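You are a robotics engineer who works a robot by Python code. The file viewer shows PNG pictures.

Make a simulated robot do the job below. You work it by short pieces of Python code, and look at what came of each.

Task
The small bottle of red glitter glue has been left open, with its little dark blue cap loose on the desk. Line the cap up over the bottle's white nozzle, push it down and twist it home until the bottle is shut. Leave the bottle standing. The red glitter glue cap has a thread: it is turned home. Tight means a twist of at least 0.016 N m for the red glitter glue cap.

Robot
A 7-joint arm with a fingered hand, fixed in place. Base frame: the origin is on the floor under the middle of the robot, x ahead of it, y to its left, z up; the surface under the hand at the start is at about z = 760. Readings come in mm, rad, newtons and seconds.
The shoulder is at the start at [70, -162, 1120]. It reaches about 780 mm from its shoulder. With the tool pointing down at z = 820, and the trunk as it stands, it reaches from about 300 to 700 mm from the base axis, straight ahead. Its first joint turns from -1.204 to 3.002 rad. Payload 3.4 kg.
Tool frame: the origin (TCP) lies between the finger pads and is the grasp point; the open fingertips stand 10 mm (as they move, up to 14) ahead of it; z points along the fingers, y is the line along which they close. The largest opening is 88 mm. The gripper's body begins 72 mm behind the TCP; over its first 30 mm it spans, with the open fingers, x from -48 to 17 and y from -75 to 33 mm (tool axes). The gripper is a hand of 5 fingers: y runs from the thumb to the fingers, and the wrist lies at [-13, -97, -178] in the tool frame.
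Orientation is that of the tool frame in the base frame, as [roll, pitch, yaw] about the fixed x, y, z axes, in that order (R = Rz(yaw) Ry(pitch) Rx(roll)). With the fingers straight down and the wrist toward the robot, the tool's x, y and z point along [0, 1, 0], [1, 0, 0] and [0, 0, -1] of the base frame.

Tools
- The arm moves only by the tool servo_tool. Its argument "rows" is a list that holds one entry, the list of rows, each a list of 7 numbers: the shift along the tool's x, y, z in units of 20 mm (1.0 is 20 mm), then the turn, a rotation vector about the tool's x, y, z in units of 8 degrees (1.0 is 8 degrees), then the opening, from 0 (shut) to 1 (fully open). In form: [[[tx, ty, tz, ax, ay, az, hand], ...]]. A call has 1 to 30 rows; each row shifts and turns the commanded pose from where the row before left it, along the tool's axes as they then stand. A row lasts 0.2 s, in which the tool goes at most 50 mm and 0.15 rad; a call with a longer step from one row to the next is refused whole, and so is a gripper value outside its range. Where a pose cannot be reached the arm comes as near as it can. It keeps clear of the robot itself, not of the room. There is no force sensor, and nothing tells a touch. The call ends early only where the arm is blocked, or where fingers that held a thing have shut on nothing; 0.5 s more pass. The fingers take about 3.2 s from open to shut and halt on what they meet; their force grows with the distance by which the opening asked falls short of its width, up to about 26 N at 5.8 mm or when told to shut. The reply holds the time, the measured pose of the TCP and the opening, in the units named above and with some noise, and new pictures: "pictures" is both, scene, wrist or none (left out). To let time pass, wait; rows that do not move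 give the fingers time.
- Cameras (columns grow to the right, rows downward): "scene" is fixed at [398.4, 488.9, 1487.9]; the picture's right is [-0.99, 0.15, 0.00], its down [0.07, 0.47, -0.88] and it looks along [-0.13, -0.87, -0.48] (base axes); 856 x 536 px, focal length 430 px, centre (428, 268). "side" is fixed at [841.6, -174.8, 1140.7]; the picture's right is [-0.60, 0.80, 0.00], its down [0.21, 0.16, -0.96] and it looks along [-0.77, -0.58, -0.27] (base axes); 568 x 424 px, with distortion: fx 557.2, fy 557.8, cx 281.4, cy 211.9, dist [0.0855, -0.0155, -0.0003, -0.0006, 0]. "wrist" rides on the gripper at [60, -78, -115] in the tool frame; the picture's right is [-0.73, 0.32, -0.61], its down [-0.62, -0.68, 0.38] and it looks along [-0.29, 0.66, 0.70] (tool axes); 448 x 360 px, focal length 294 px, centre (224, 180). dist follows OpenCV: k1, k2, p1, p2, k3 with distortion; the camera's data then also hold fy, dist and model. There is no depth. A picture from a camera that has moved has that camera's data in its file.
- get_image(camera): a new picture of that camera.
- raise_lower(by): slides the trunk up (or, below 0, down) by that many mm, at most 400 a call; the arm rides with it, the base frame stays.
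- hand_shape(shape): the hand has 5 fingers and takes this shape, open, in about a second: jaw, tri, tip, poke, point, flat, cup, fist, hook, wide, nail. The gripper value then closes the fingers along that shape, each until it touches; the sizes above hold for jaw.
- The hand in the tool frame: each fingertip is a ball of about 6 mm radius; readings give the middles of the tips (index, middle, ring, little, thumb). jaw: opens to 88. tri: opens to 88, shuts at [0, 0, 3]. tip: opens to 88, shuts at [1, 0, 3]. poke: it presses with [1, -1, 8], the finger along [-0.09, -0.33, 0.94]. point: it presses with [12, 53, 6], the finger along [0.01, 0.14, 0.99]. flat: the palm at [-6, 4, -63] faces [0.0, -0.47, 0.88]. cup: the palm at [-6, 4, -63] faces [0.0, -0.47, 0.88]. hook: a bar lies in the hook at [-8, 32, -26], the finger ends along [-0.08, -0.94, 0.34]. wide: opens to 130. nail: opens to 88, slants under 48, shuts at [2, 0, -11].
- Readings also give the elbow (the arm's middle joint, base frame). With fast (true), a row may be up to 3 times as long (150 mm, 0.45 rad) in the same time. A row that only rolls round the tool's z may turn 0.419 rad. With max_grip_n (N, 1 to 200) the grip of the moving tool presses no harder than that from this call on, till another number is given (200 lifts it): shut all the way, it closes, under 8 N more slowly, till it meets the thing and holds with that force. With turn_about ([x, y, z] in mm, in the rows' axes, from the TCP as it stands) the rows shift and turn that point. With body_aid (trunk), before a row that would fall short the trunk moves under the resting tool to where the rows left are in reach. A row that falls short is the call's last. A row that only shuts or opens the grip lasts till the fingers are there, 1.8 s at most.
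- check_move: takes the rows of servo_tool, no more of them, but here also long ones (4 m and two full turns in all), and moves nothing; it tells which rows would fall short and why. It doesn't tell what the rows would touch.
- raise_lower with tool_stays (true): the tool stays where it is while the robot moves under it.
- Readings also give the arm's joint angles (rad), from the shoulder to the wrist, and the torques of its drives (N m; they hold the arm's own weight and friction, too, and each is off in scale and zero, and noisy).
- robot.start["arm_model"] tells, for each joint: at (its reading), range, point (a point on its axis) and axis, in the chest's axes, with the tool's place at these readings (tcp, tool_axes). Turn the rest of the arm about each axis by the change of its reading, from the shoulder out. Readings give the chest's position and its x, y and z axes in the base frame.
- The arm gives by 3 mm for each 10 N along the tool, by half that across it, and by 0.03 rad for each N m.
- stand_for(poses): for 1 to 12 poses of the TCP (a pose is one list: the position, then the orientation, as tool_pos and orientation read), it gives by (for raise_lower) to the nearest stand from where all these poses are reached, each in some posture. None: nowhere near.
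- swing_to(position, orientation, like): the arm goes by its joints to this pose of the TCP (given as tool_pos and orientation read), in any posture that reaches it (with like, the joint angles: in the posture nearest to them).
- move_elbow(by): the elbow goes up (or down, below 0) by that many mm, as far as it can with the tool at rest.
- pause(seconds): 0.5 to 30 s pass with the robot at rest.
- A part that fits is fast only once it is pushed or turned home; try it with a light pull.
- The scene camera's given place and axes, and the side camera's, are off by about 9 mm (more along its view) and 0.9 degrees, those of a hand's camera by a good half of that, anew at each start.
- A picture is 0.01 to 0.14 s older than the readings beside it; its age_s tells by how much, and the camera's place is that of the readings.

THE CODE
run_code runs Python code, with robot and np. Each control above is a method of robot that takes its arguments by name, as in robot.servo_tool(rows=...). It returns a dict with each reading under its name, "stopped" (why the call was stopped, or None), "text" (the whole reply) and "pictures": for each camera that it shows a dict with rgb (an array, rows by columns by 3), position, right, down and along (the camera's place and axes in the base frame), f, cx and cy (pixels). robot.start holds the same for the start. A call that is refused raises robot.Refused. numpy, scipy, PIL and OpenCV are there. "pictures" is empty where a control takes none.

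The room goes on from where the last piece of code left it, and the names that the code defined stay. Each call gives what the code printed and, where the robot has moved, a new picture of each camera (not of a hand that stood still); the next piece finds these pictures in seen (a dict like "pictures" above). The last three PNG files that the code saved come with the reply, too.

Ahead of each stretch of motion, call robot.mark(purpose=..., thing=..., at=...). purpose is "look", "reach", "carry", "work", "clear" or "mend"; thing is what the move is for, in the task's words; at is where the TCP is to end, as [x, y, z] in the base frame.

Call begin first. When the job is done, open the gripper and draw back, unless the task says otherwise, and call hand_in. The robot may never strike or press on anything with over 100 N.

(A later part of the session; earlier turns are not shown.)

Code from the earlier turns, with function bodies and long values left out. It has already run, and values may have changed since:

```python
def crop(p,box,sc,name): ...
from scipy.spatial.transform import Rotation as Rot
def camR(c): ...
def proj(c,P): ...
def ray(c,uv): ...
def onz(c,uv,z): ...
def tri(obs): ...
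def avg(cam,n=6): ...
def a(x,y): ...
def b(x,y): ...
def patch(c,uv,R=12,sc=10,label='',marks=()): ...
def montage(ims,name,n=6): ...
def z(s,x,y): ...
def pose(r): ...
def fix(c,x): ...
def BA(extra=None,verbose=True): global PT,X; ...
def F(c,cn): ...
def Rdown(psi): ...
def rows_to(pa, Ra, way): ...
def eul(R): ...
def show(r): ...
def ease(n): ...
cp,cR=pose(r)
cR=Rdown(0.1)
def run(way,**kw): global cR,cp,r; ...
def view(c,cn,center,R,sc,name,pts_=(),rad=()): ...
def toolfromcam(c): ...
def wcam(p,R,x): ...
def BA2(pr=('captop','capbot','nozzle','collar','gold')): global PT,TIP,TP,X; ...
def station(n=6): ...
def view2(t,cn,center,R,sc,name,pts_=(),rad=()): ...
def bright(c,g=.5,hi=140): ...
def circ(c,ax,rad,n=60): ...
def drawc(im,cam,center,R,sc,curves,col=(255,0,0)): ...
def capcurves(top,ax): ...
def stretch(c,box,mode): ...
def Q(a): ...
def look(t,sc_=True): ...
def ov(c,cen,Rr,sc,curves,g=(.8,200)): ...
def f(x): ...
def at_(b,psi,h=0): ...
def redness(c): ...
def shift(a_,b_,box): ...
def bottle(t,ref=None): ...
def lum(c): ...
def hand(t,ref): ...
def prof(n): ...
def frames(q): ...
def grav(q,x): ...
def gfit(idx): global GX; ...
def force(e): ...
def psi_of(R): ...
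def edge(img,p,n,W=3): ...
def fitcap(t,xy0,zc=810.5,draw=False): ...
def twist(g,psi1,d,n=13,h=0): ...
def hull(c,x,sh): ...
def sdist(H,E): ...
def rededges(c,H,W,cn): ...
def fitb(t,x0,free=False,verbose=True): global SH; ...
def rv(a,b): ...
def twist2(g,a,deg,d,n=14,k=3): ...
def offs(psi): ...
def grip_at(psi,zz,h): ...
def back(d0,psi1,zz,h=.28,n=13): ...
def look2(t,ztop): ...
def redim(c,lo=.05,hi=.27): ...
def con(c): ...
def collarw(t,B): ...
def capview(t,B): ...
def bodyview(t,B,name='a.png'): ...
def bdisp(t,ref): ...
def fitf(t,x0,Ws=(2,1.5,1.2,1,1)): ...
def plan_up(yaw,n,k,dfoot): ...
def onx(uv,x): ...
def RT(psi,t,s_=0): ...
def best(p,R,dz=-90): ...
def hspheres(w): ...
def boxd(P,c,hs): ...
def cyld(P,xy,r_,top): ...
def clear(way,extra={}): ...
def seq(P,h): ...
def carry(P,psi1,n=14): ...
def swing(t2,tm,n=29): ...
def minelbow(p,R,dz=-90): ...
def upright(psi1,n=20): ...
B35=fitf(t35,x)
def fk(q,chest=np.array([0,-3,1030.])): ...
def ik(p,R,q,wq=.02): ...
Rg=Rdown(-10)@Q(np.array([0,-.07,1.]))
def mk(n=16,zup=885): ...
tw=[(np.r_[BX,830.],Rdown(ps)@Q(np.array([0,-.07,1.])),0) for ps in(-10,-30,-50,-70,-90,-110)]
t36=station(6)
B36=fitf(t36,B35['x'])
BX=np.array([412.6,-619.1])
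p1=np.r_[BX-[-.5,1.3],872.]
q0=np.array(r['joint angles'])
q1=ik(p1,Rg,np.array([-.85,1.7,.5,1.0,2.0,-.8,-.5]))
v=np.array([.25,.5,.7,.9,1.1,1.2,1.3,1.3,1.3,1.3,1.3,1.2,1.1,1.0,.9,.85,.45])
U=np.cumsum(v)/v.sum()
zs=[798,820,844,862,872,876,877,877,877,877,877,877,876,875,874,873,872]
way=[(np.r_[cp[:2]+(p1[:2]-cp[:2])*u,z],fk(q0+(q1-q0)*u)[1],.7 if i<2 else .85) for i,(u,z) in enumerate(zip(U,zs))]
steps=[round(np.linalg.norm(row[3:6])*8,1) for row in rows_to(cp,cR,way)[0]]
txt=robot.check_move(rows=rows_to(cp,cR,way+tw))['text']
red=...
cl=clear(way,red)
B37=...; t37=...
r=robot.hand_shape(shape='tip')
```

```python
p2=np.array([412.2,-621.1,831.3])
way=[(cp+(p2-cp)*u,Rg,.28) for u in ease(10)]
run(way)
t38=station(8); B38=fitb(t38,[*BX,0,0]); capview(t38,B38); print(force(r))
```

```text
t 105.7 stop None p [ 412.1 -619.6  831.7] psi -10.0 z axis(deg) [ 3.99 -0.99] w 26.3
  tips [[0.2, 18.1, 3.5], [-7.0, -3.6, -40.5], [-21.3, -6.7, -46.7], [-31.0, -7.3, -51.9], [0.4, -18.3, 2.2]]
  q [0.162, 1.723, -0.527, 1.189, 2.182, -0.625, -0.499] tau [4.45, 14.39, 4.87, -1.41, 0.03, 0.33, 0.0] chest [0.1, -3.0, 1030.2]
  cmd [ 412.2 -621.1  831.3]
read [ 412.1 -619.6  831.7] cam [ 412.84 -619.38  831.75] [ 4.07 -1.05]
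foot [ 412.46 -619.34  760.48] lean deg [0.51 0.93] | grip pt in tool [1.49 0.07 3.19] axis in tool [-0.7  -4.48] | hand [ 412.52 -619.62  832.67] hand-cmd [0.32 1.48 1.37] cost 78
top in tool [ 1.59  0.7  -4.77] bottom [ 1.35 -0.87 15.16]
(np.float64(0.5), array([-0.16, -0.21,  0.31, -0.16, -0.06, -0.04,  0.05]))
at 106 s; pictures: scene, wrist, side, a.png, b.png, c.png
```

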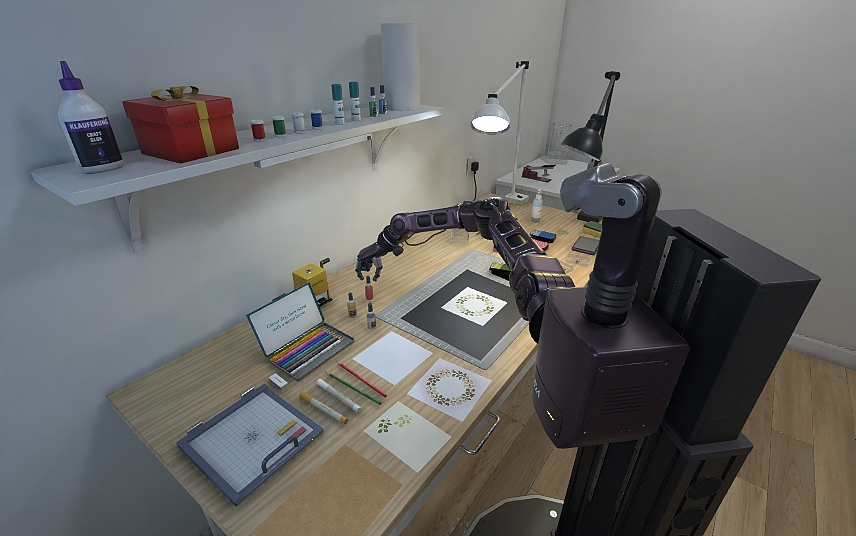

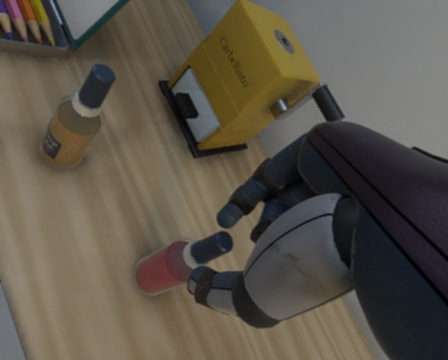

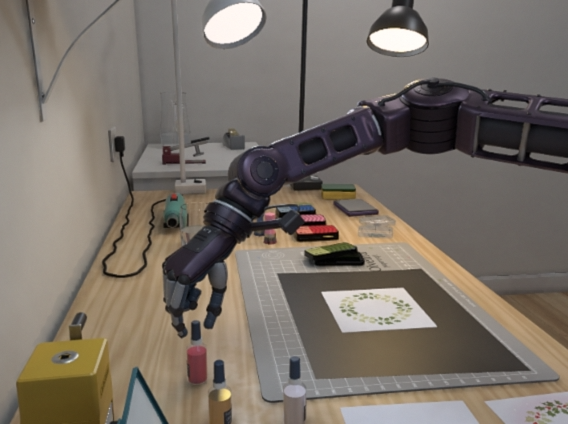

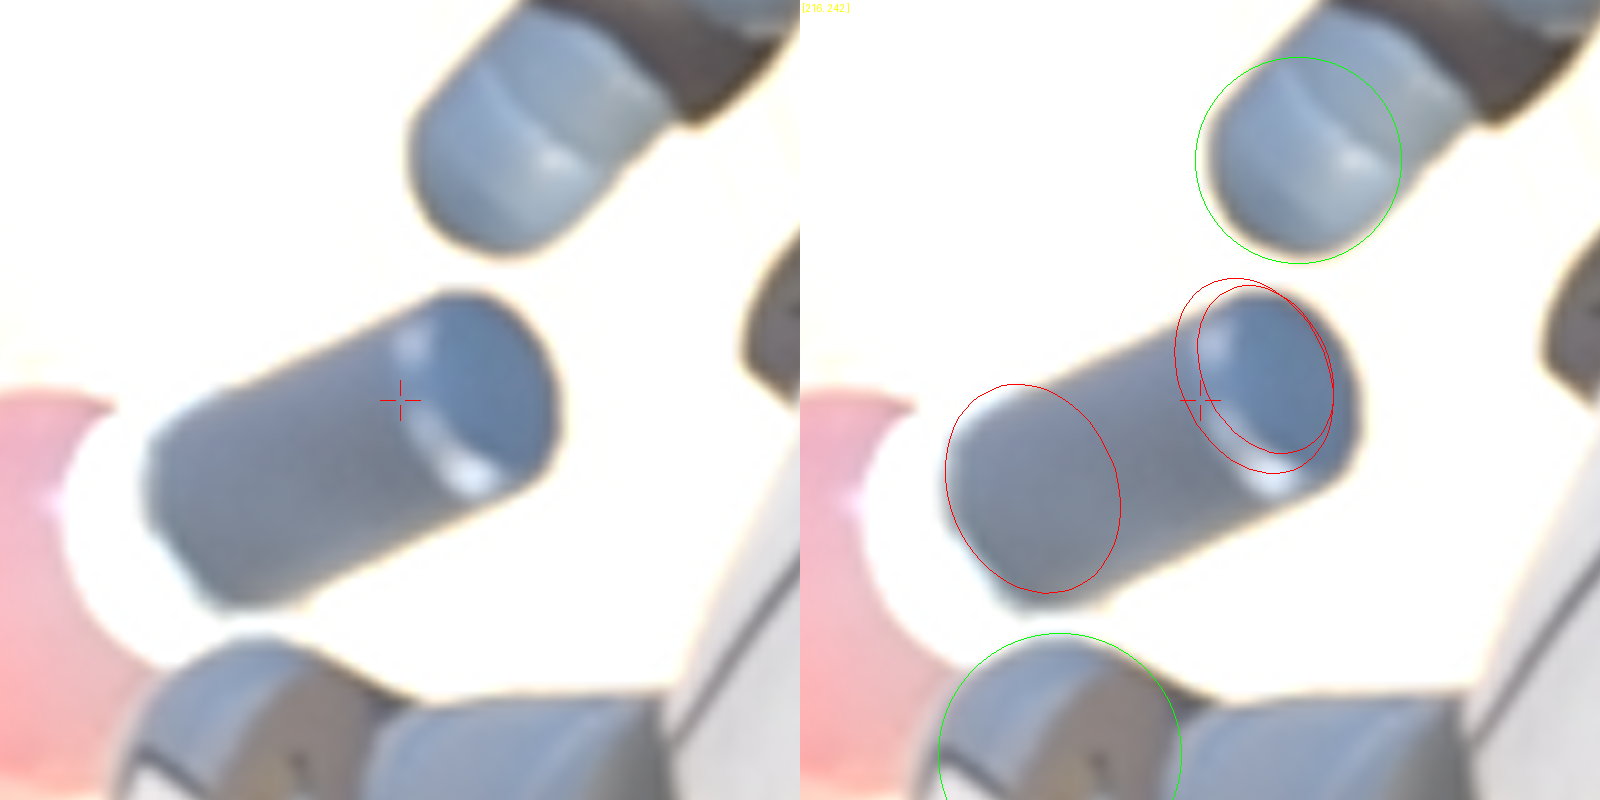

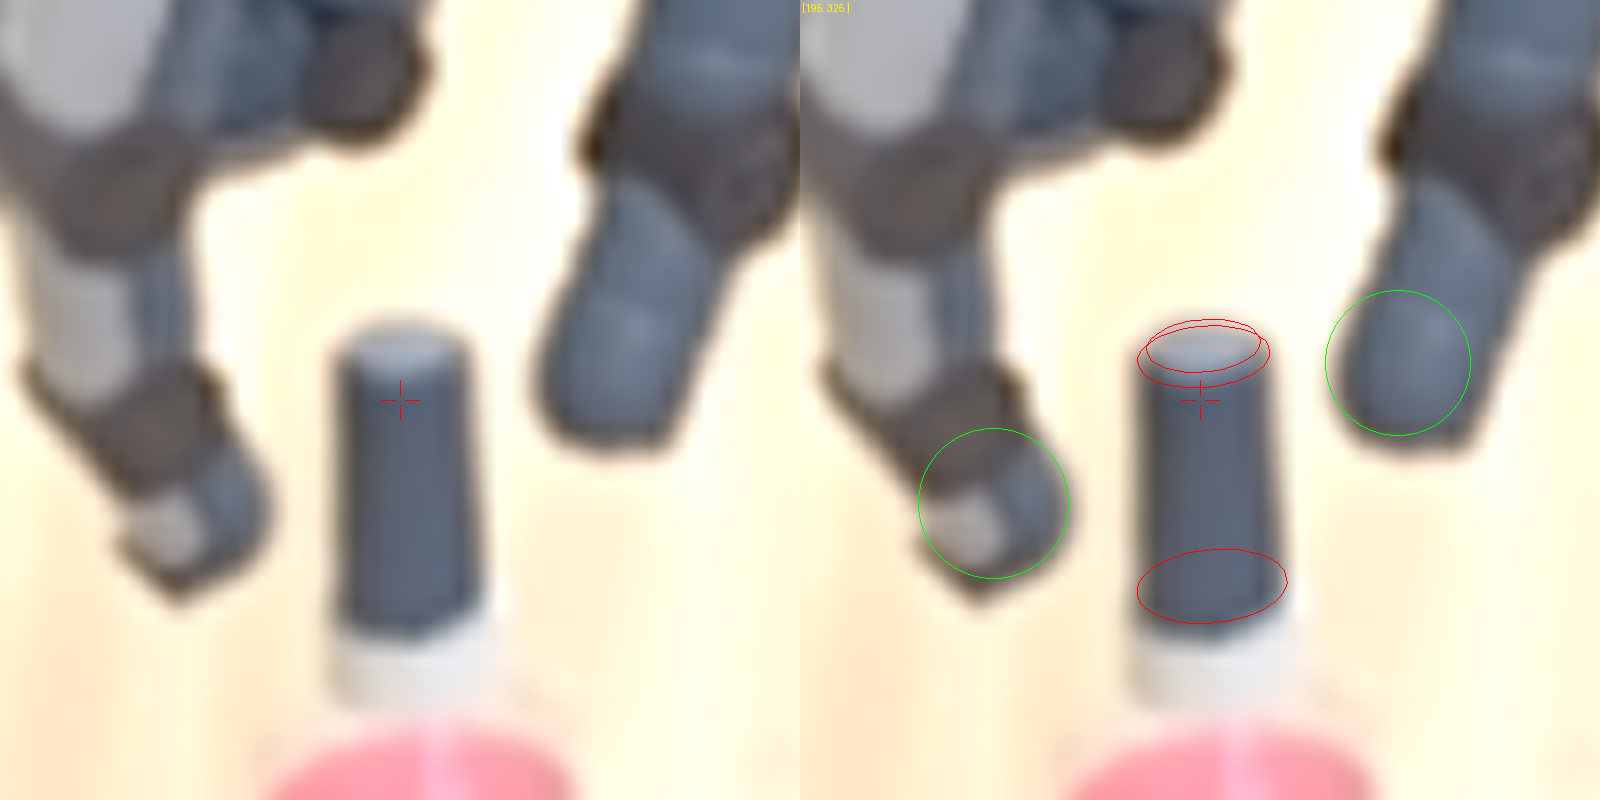

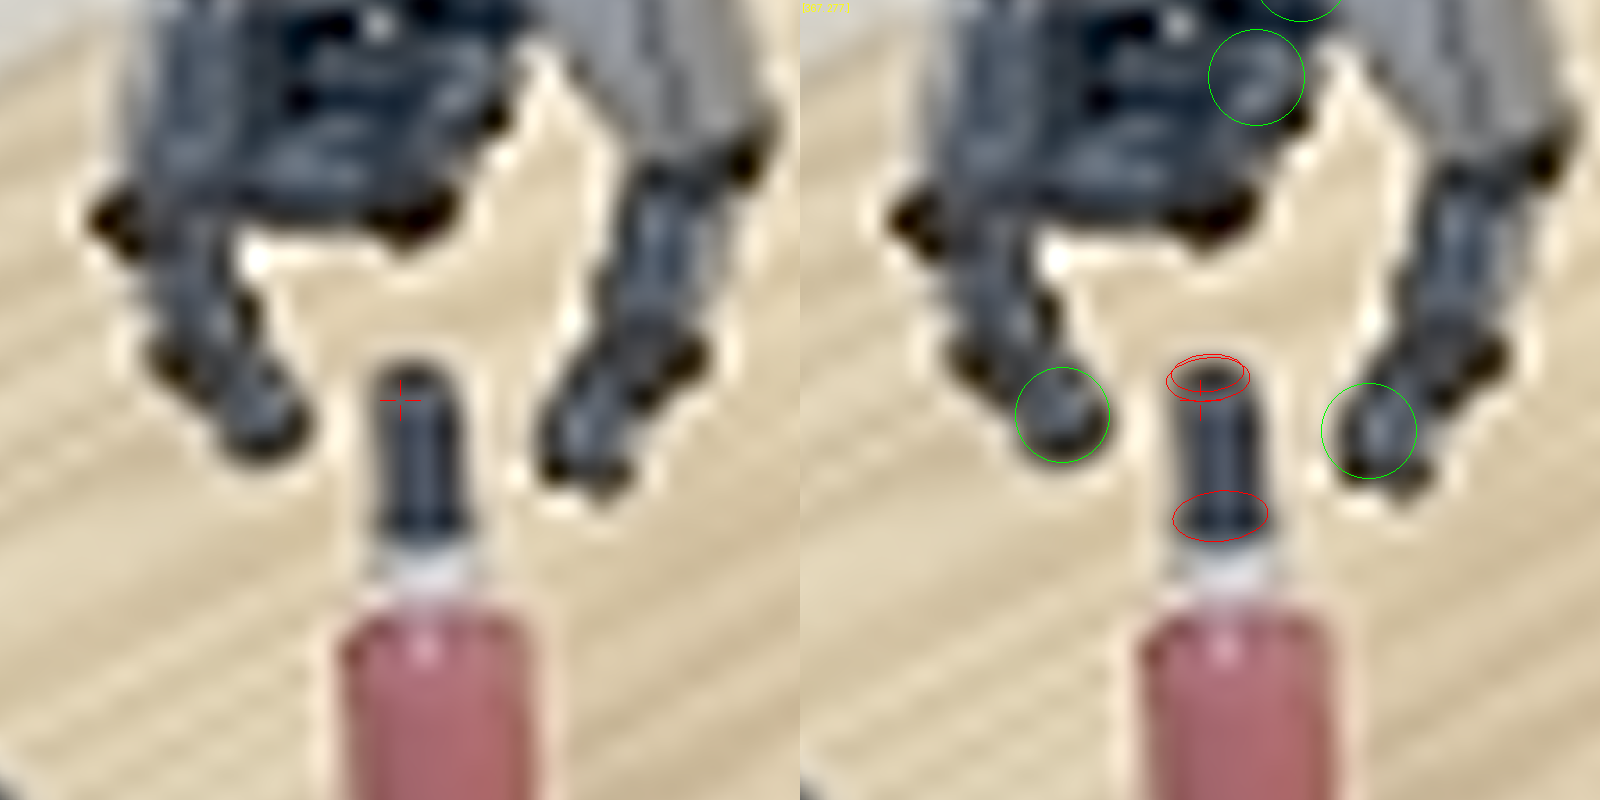

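```python
fitcap(t38,BX)
run([(cp+[0,0,-.8],cR,0)]+[(cp+[0,0,-.8],cR,0)]*7,max_grip_n=7)
t39=station(8); B39=fitb(t39,[*BX,0,0]); capview(t39,B39); print(force(r))
```

```text
fit [ 412.16 -618.76  815.73  838.12    6.9     5.93    4.3 ] rms 0.1 tool [ 0.63  0.03 -6.41]
t 108.5 stop None p [ 413.  -619.6  830.1] psi -10.0 z axis(deg) [ 3.99 -0.99] w 12.0
  tips [[0.6, 9.5, 2.9], [-7.4, -1.6, -49.6], [-21.1, -4.6, -54.3], [-31.1, -5.2, -59.3], [-0.7, -9.2, 1.4]]
  q [0.159, 1.719, -0.522, 1.187, 2.176, -0.627, -0.497] tau [4.96, 14.81, 4.82, -1.33, 0.13, 0.42, -0.04] chest [0.1, -3.0, 1030.2]
  cmd [ 412.2 -621.1  830.5]
read [ 413.  -619.6  830.1] cam [ 413.58 -618.68  831.01] [ 4.1  -0.99]
foot [ 412.29 -619.57  760.56] lean deg [ 0.67 -0.52] | grip pt in tool [ 0.65  0.18 -0.5 ] axis in tool [ 0.67 -4.91] | hand [ 412.85 -620.81  829.05] hand-cmd [ 0.65  0.29 -1.45] cost 100
top in tool [ 0.55  0.87 -8.47] bottom [ 0.79 -0.85 11.46]
(np.float64(-0.2), array([ 0.1 , -0.1 ,  0.02, -0.03,  0.02, -0.01,  0.01]))
at 108 s; pictures: scene, wrist, side, a.png, b.png, c.png
```

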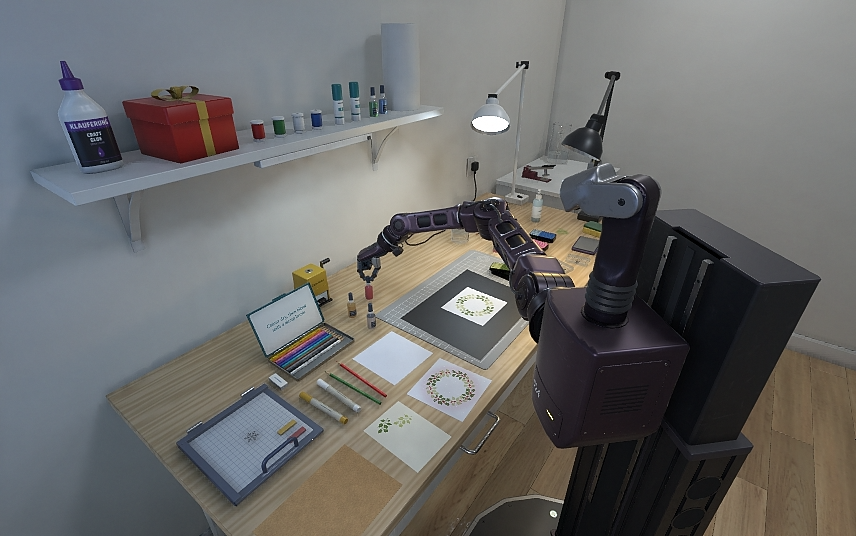

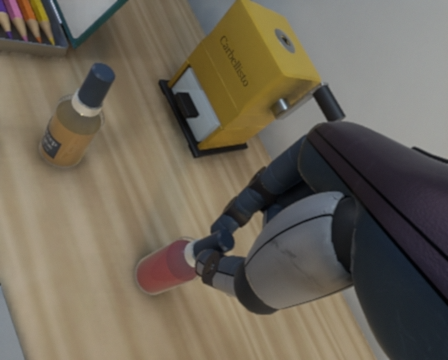

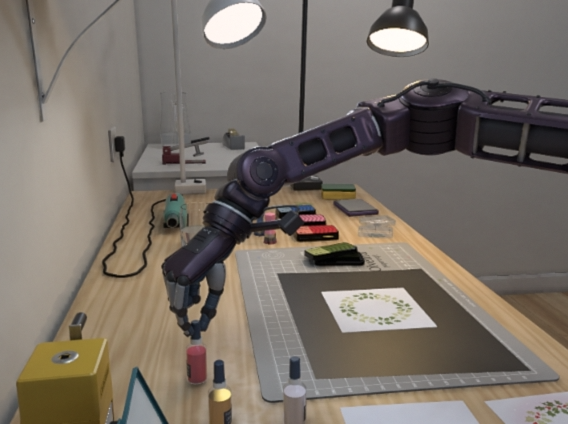

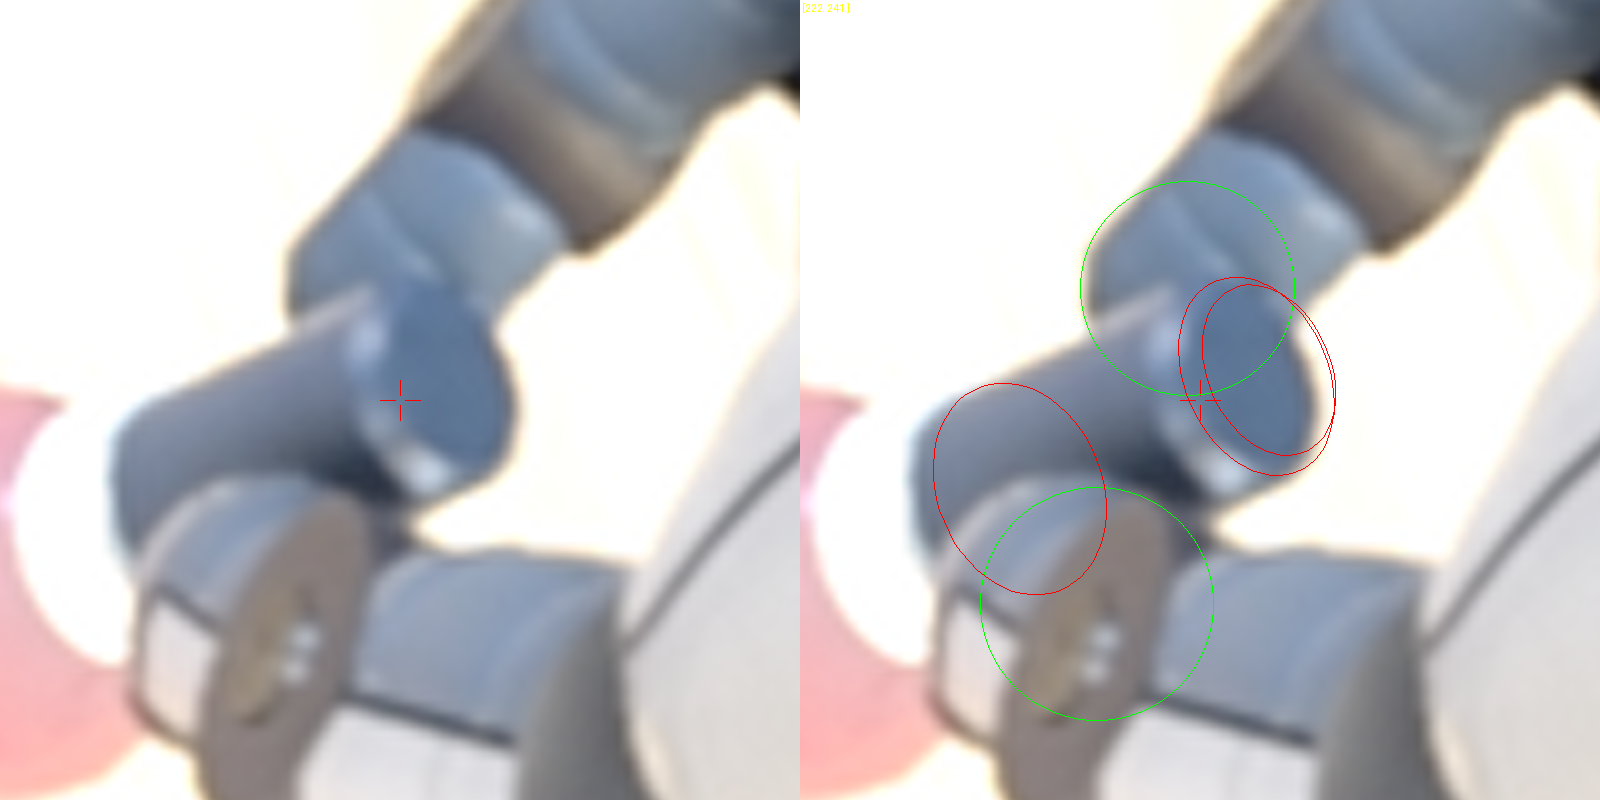

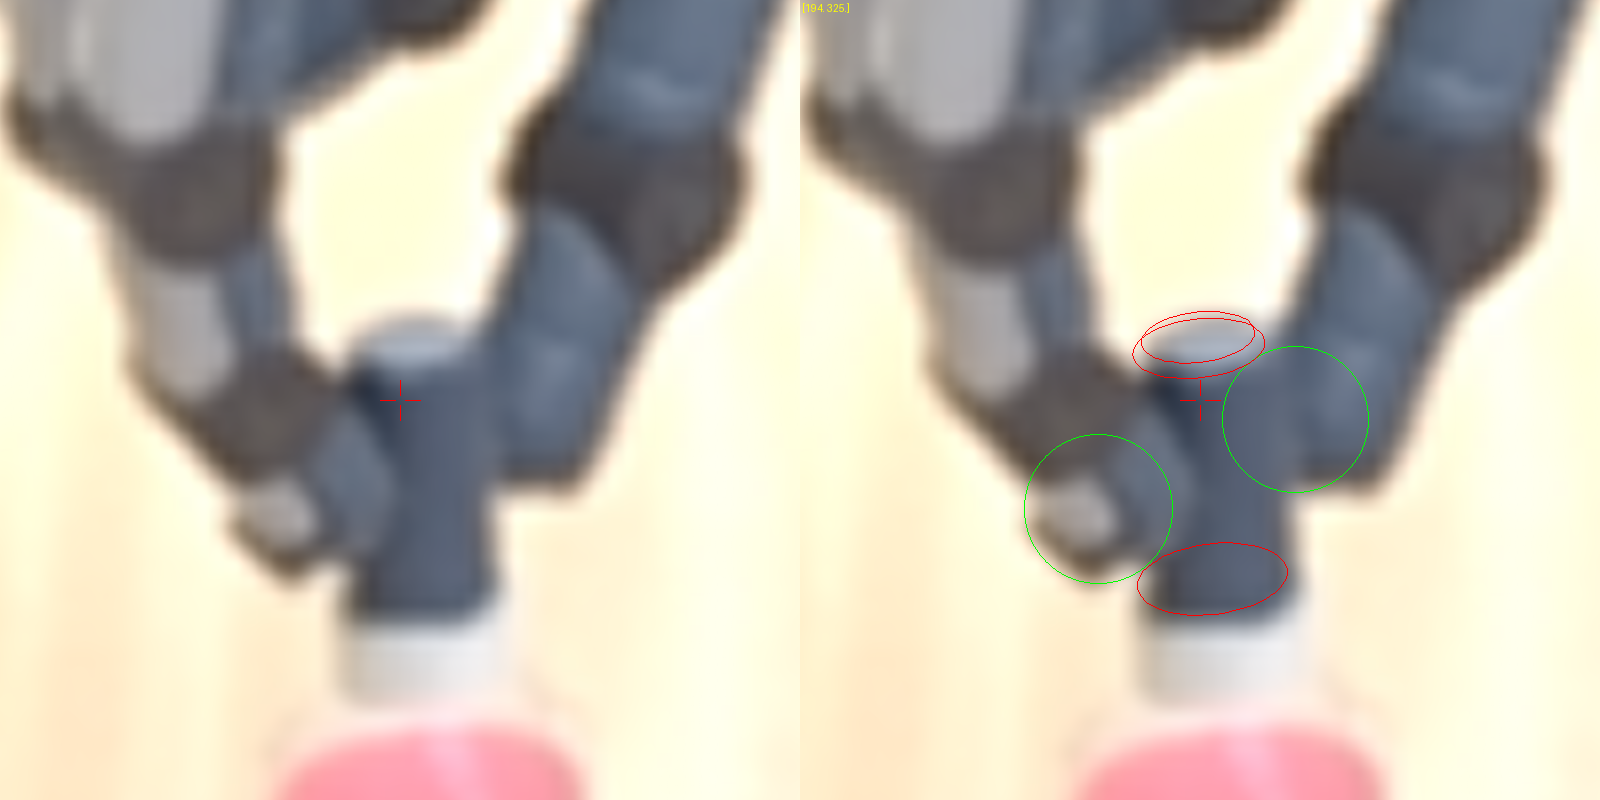

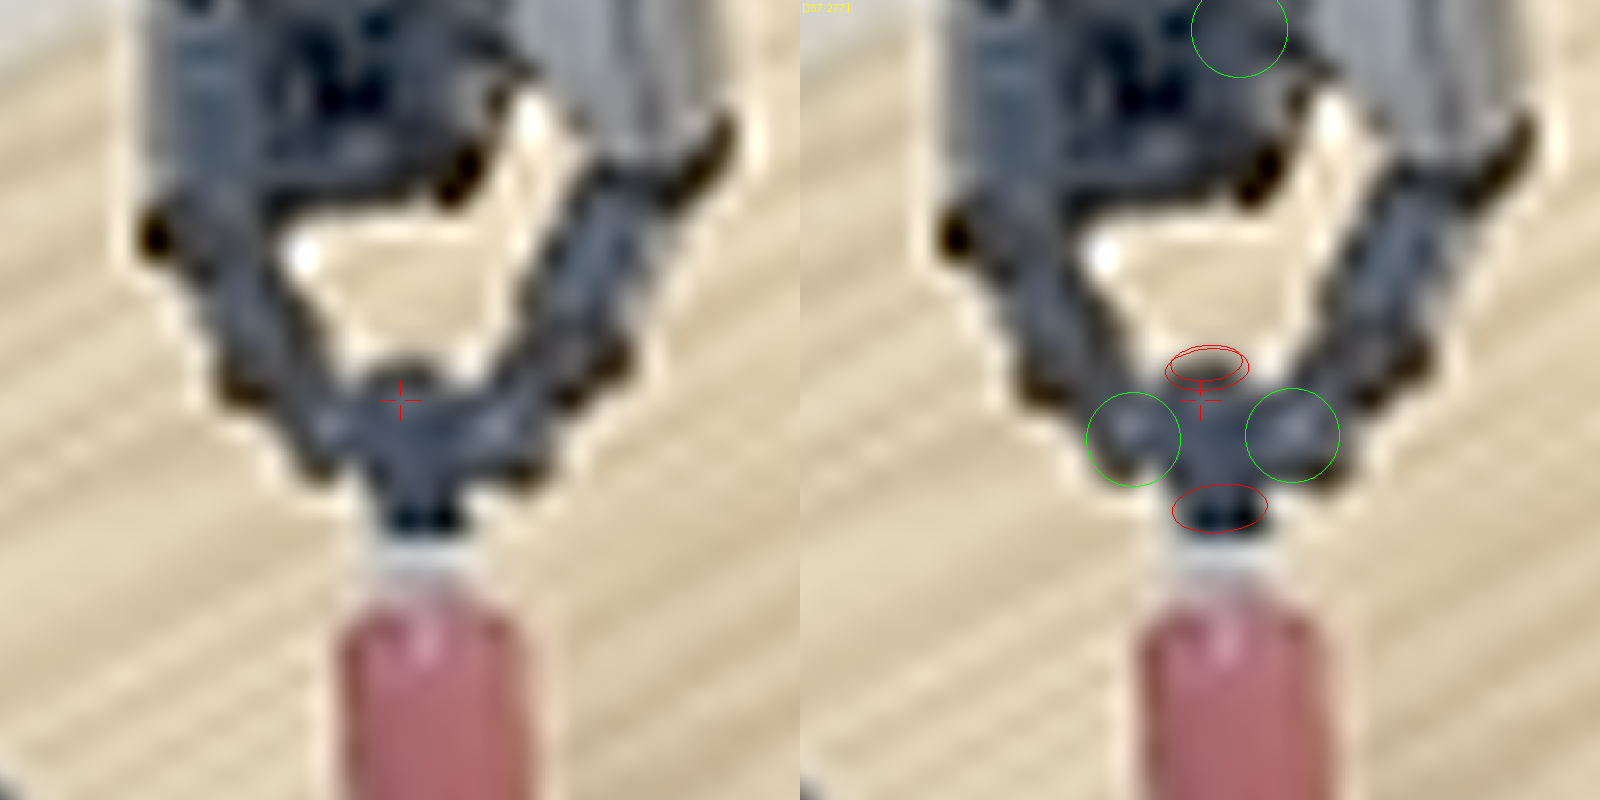

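```python
def lab(ts,Bs,name='b.png'):
    ims=[]
    for cn,Rr,sc in[('side',25,8),('wrist',40,5),('scene',10,20)]:
        for t,B in zip(ts,Bs):
            c=t['C'][cn]; ims.append(patch(bright(c,.8,200),np.round(proj(c,np.r_[BX,782])[0]),R=Rr,sc=sc))
    montage(ims,name,len(ts))
robot.mark(purpose='work',thing='dark blue cap: press and twist it home',at=[412.2,-621.1,826.5])
c0=cp.copy()
run([(c0+[0,0,-d],cR,0) for d in(.3,.8,1.8,2.8,3.6,3.8)],max_grip_n=13)
t40=station(8); B40=fitb(t40,[*BX,0,0]); print(force(r)); look2(t40,0); lab([t38,t39,t40],[B38,B39,B40],'c.png')
```

```text
t 110.1 stop None p [ 411.8 -619.3  828.6] psi -10.1 z axis(deg) [ 4.12 -0.91] w 9.3
  tips [[2.5, 8.8, 3.4], [-6.8, -2.5, -49.9], [-21.0, -4.2, -54.8], [-31.1, -5.2, -59.3], [9.0, -6.6, 1.5]]
  q [0.162, 1.719, -0.532, 1.189, 2.182, -0.62, -0.501] tau [4.12, 12.88, 4.13, -1.11, 0.02, 0.05, -0.1] chest [-0.2, -2.7, 1030.2]
  cmd [ 412.2 -621.1  826.7]
read [ 411.8 -619.3  828.6] cam [ 412.17 -619.6   829.35] [ 4.16 -1.03]
foot [ 414.29 -613.93  760.37] lean deg [-0.17 -0.32] | grip pt in tool [ 5.77 -0.05 -2.13] axis in tool [ 0.58 -4.13] | hand [ 413.27 -620.04  827.28] hand-cmd [1.07 1.06 0.58] cost 37
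(np.float64(2.9), array([ 0.34, -0.62,  0.42, -0.1 ,  0.03, -0.1 , -0.03]))
at 110 s; pictures: scene, wrist, side, a.png, b.png, c.png
```

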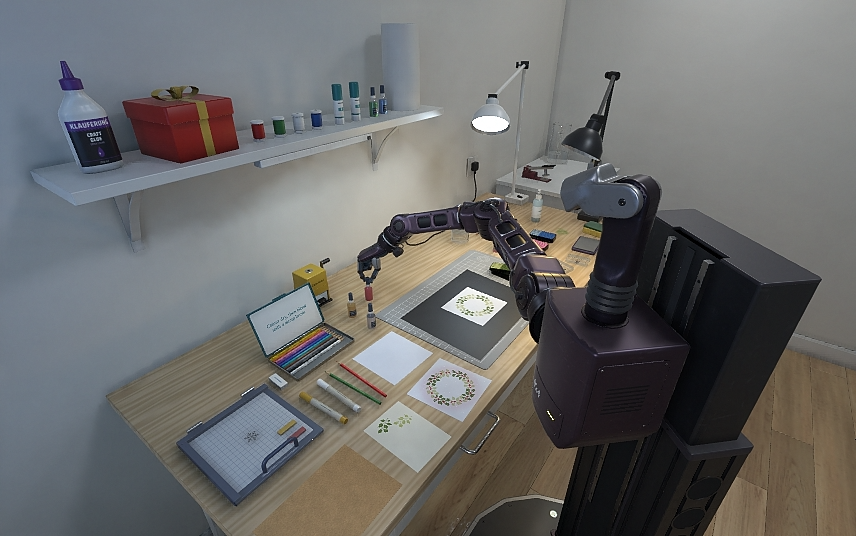

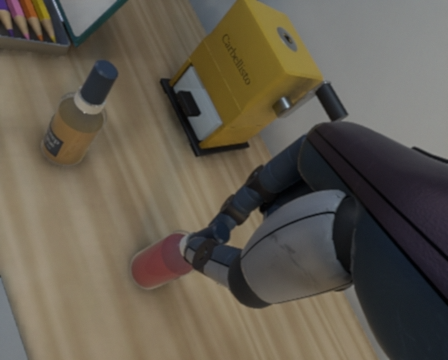

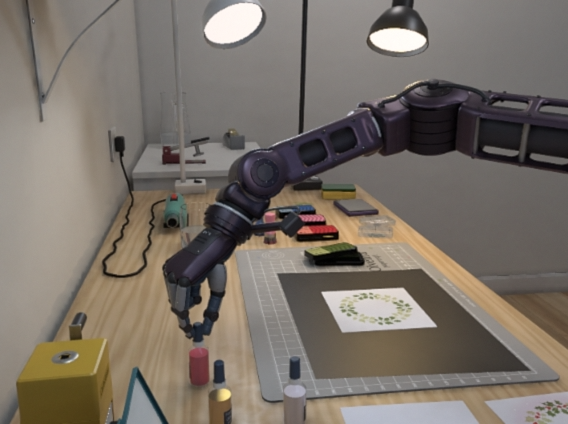

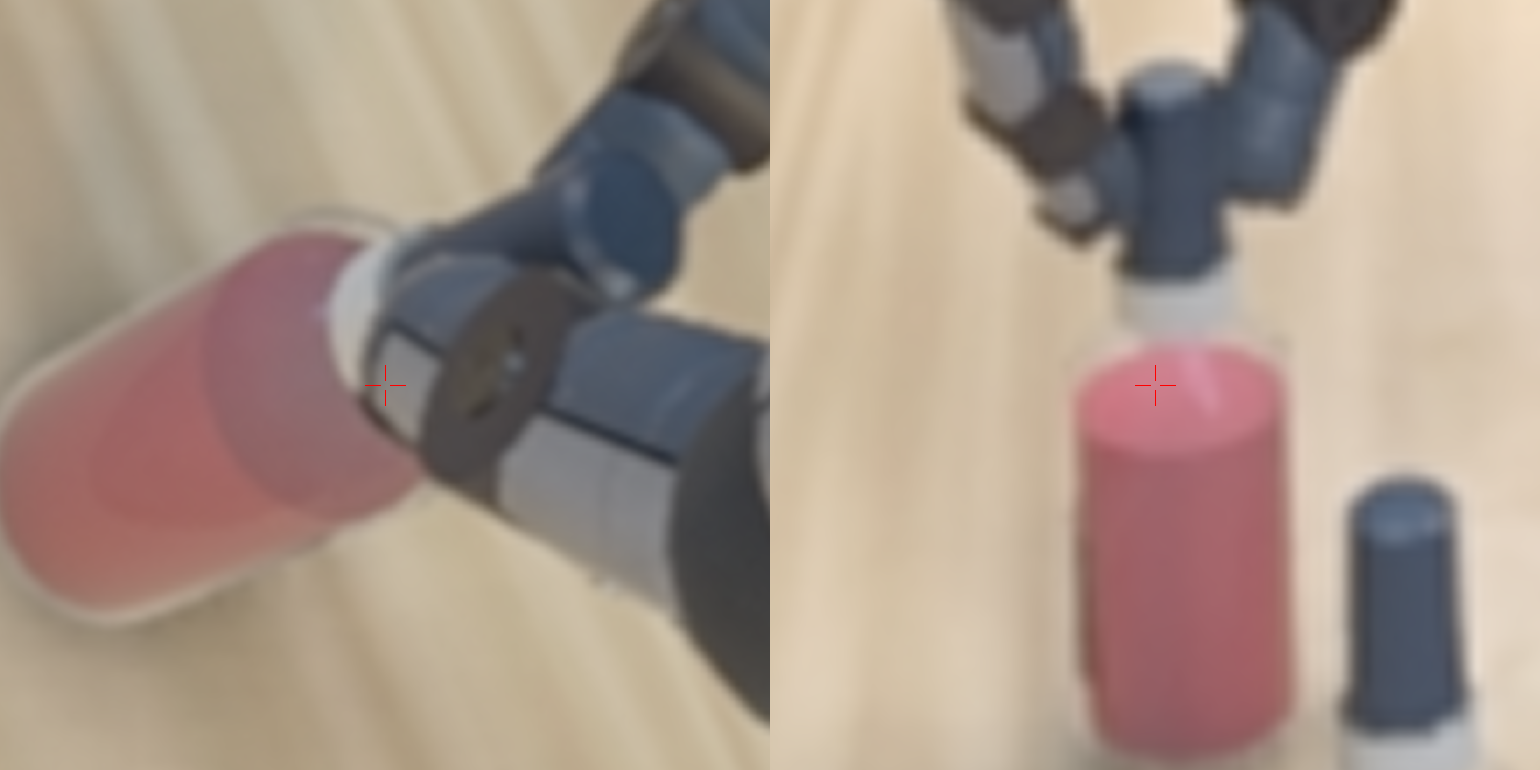

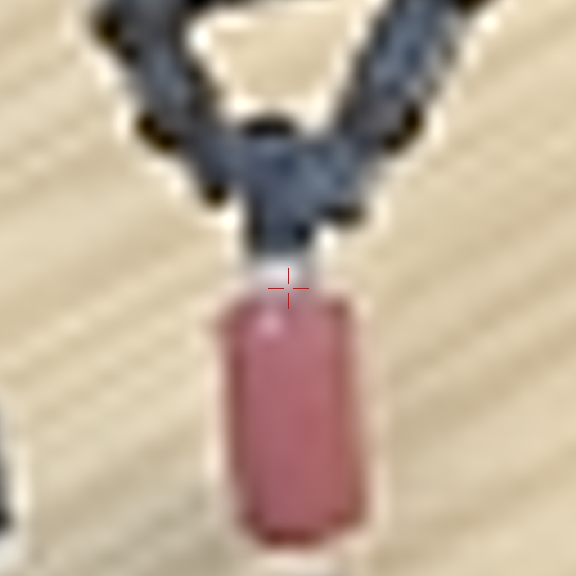

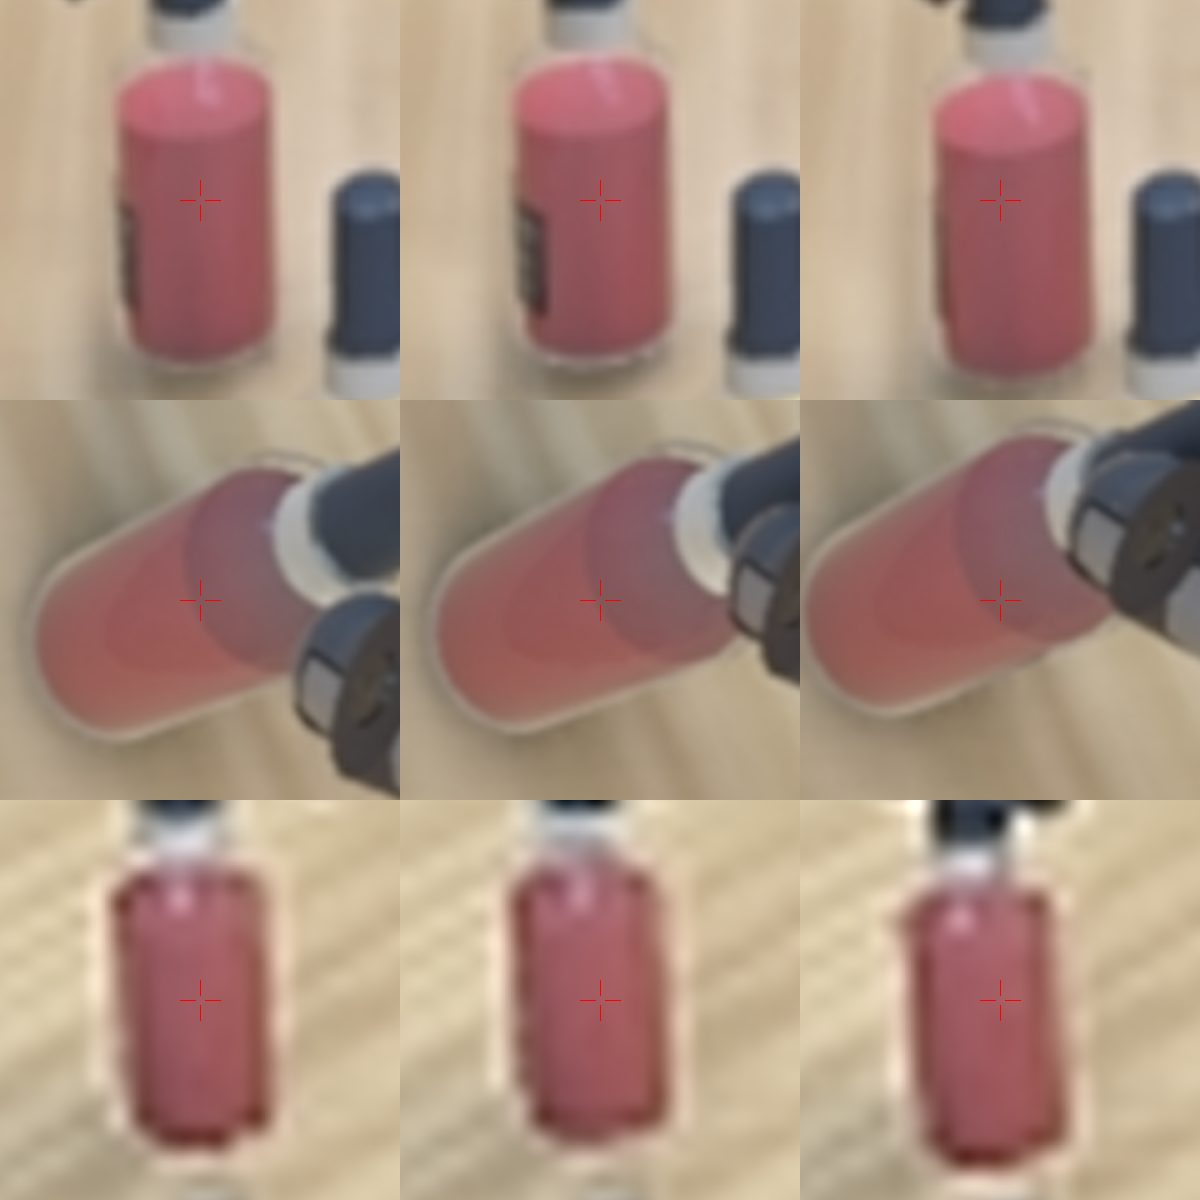

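```python
BX=B40['foot'][:2].copy()
way=twist2([5.8,0,-2.1],cR.T@np.array([0,0,-1.]),20,[0,0,0],n=5)
way=[(p+[0,0,-1.4*min(1,(i+1)/2)],R,h) for i,(p,R,h) in enumerate(way)]
run(way)
t41=station(8); B41=fitb(t41,[*BX,0,0]); print(force(r)); look2(t41,0); lab([t39,t40,t41],[B39,B40,B41],'c.png')
```

```text
t 111.8 stop None p [ 410.  -619.2  827.8] psi -29.7 z axis(deg) [ 3.59 -2.32] w 10.7
  tips [[2.4, 9.3, 3.0], [-6.8, -2.5, -49.9], [-21.0, -4.2, -54.8], [-31.1, -5.2, -59.3], [1.4, -8.4, 2.1]]
  q [-0.209, 1.976, -0.539, 1.381, 2.066, -0.265, 0.18] tau [3.66, 11.52, 2.04, -1.63, -0.21, -0.07, -0.1] chest [1.1, -1.3, 1029.7]
  cmd [ 410.29 -620.46  825.3 ]
read [ 410.  -619.2  827.8] cam [ 409.92 -617.61  828.23] [ 3.55 -2.31]
foot [ 413.42 -615.25  760.81] lean deg [-1.99 -1.89] | grip pt in tool [ 2.39 -0.33 -2.66] axis in tool [ 2.87 -3.46] | hand [ 410.29 -619.87  827.2 ] hand-cmd [-0.    0.59  1.9 ] cost 25
(np.float64(5.2), array([-0.11,  0.08, -0.22, -0.17, -0.13,  0.04, -0.01]))
at 112 s; pictures: scene, wrist, side, a.png, b.png, c.png
```

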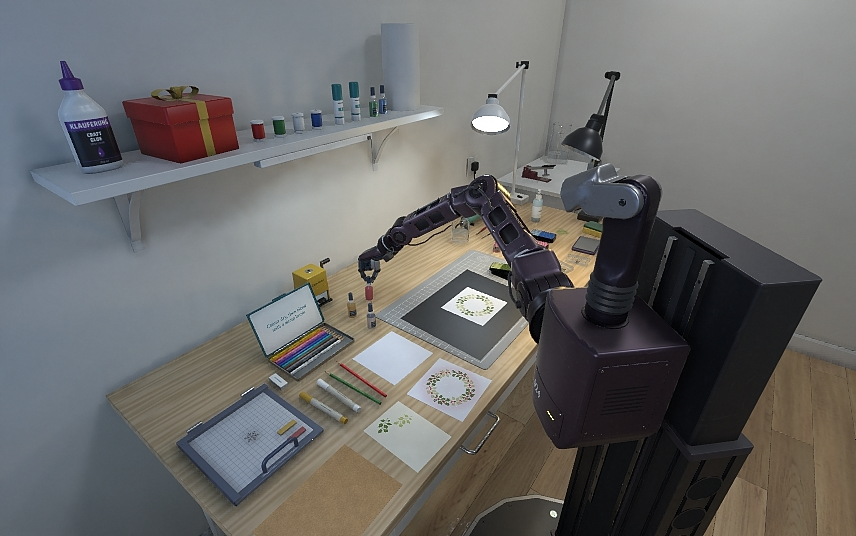

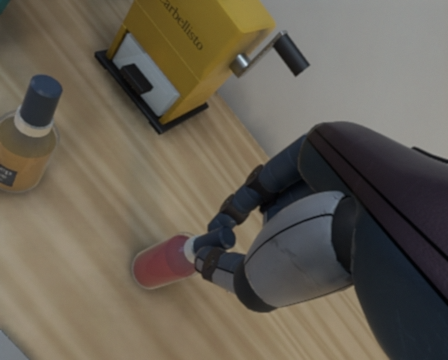

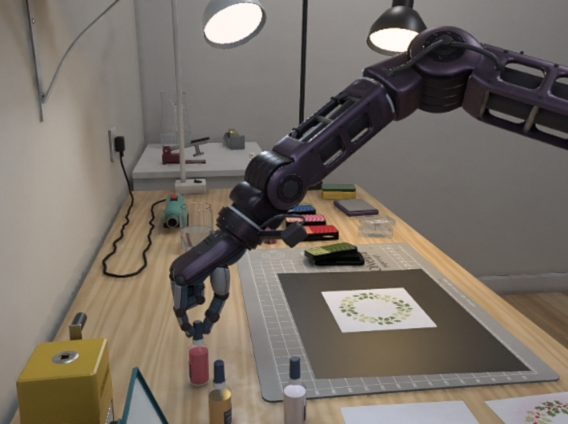

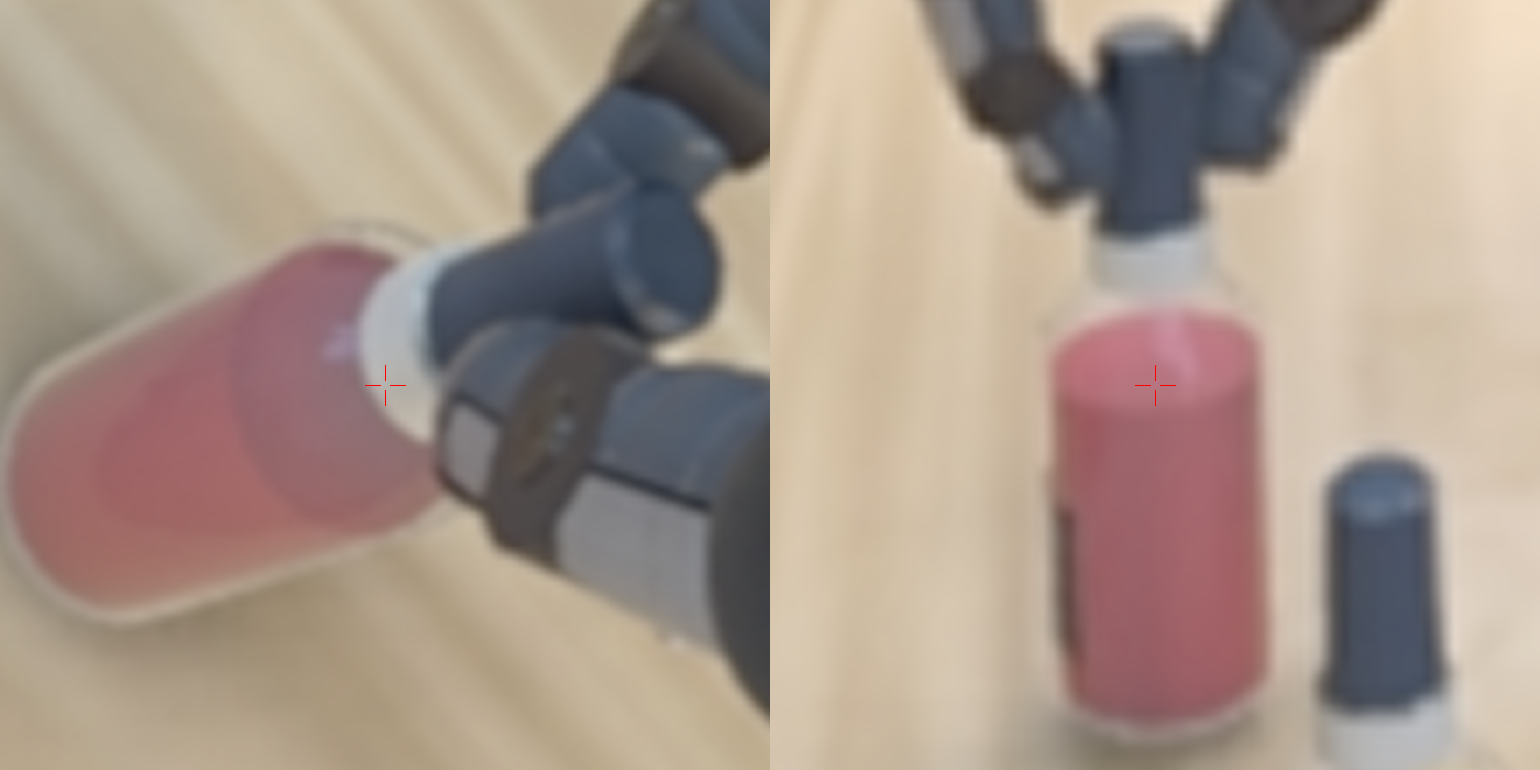

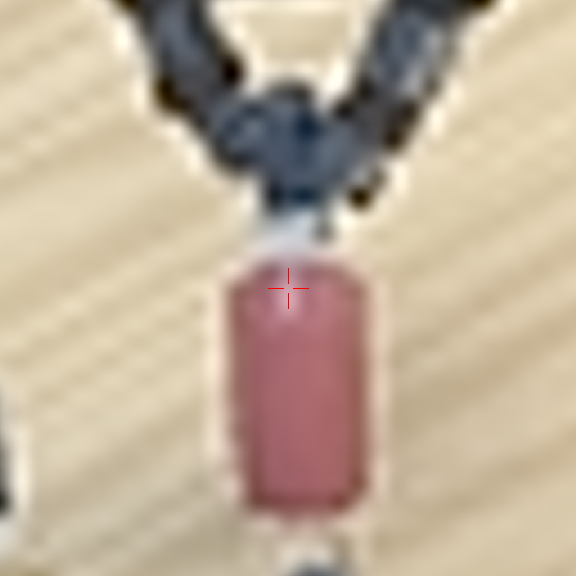

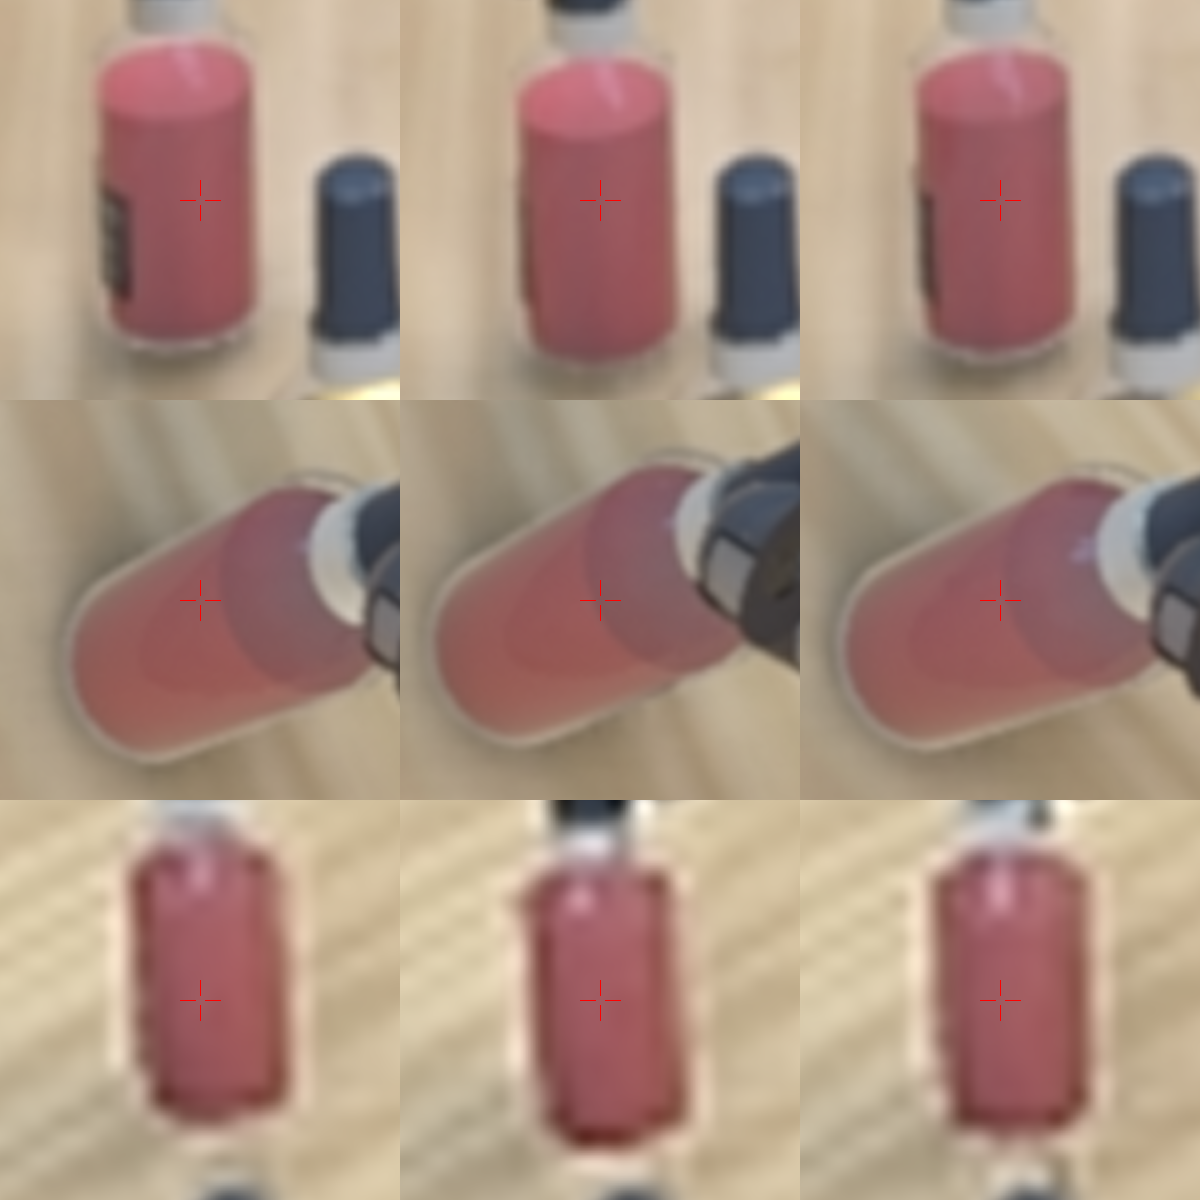

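```python
def step(B,deg,comp,dz,n=5,**kw):
    # twist about the cap (fixed in the world, brought over the foot); the cap rolls by comp along -x of the tool
    g=B['g'].copy(); G0=cp+cR@g; d=np.r_[-69*(B['lean']-np.radians([-.2,-.2])),-10.5*np.linalg.norm(B['lean'])+dz]; way=[]
    for i,u in enumerate(prof(n)):
        R=Rot.from_rotvec([0,0,-np.radians(deg*u)]).as_matrix()@cR
        way.append((G0+d*min(1,(i+1)/3)-R@(g-[comp*u,0,0]),R,0))
    return run(way,**kw)
step(B41,14,1.5,0,max_grip_n=7)
t42=station(8); B42=fitb(t42,[*B41['foot'][:2],0,0]); print(force(r)); look2(t42,0); lab([t40,t41,t42],[B40,B41,B42],'c.png')
```

```text
t 113.3 stop None p [ 412.5 -616.   828. ] psi -43.8 z axis(deg) [ 3.04 -3.08] w 8.8
  tips [[0.6, 9.2, 3.3], [-6.8, -2.5, -49.9], [-21.0, -4.2, -54.8], [-31.1, -5.2, -59.3], [0.6, -9.0, 1.7]]
  q [-0.572, 2.285, -0.628, 1.47, 2.21, 0.002, 0.625] tau [6.11, 8.08, 1.08, -1.73, -0.11, -0.21, -0.07] chest [1.0, -1.4, 1029.7]
  cmd [ 412.94 -617.09  824.8 ]
read [ 412.5 -616.   828. ] cam [ 411.93 -615.41  828.12] [ 2.99 -3.19]
foot [ 412.63 -616.36  760.44] lean deg [0.1  0.69] | grip pt in tool [ 0.81 -0.37 -2.52] axis in tool [-0.39 -3.94] | hand [ 412.58 -616.52  826.96] hand-cmd [-0.36  0.57  2.16] cost 24
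(np.float64(5.6), array([ 0.4 , -0.37,  0.34, -0.  , -0.02, -0.06,  0.02]))
at 113 s; pictures: scene, wrist, side, a.png, b.png, c.png
```

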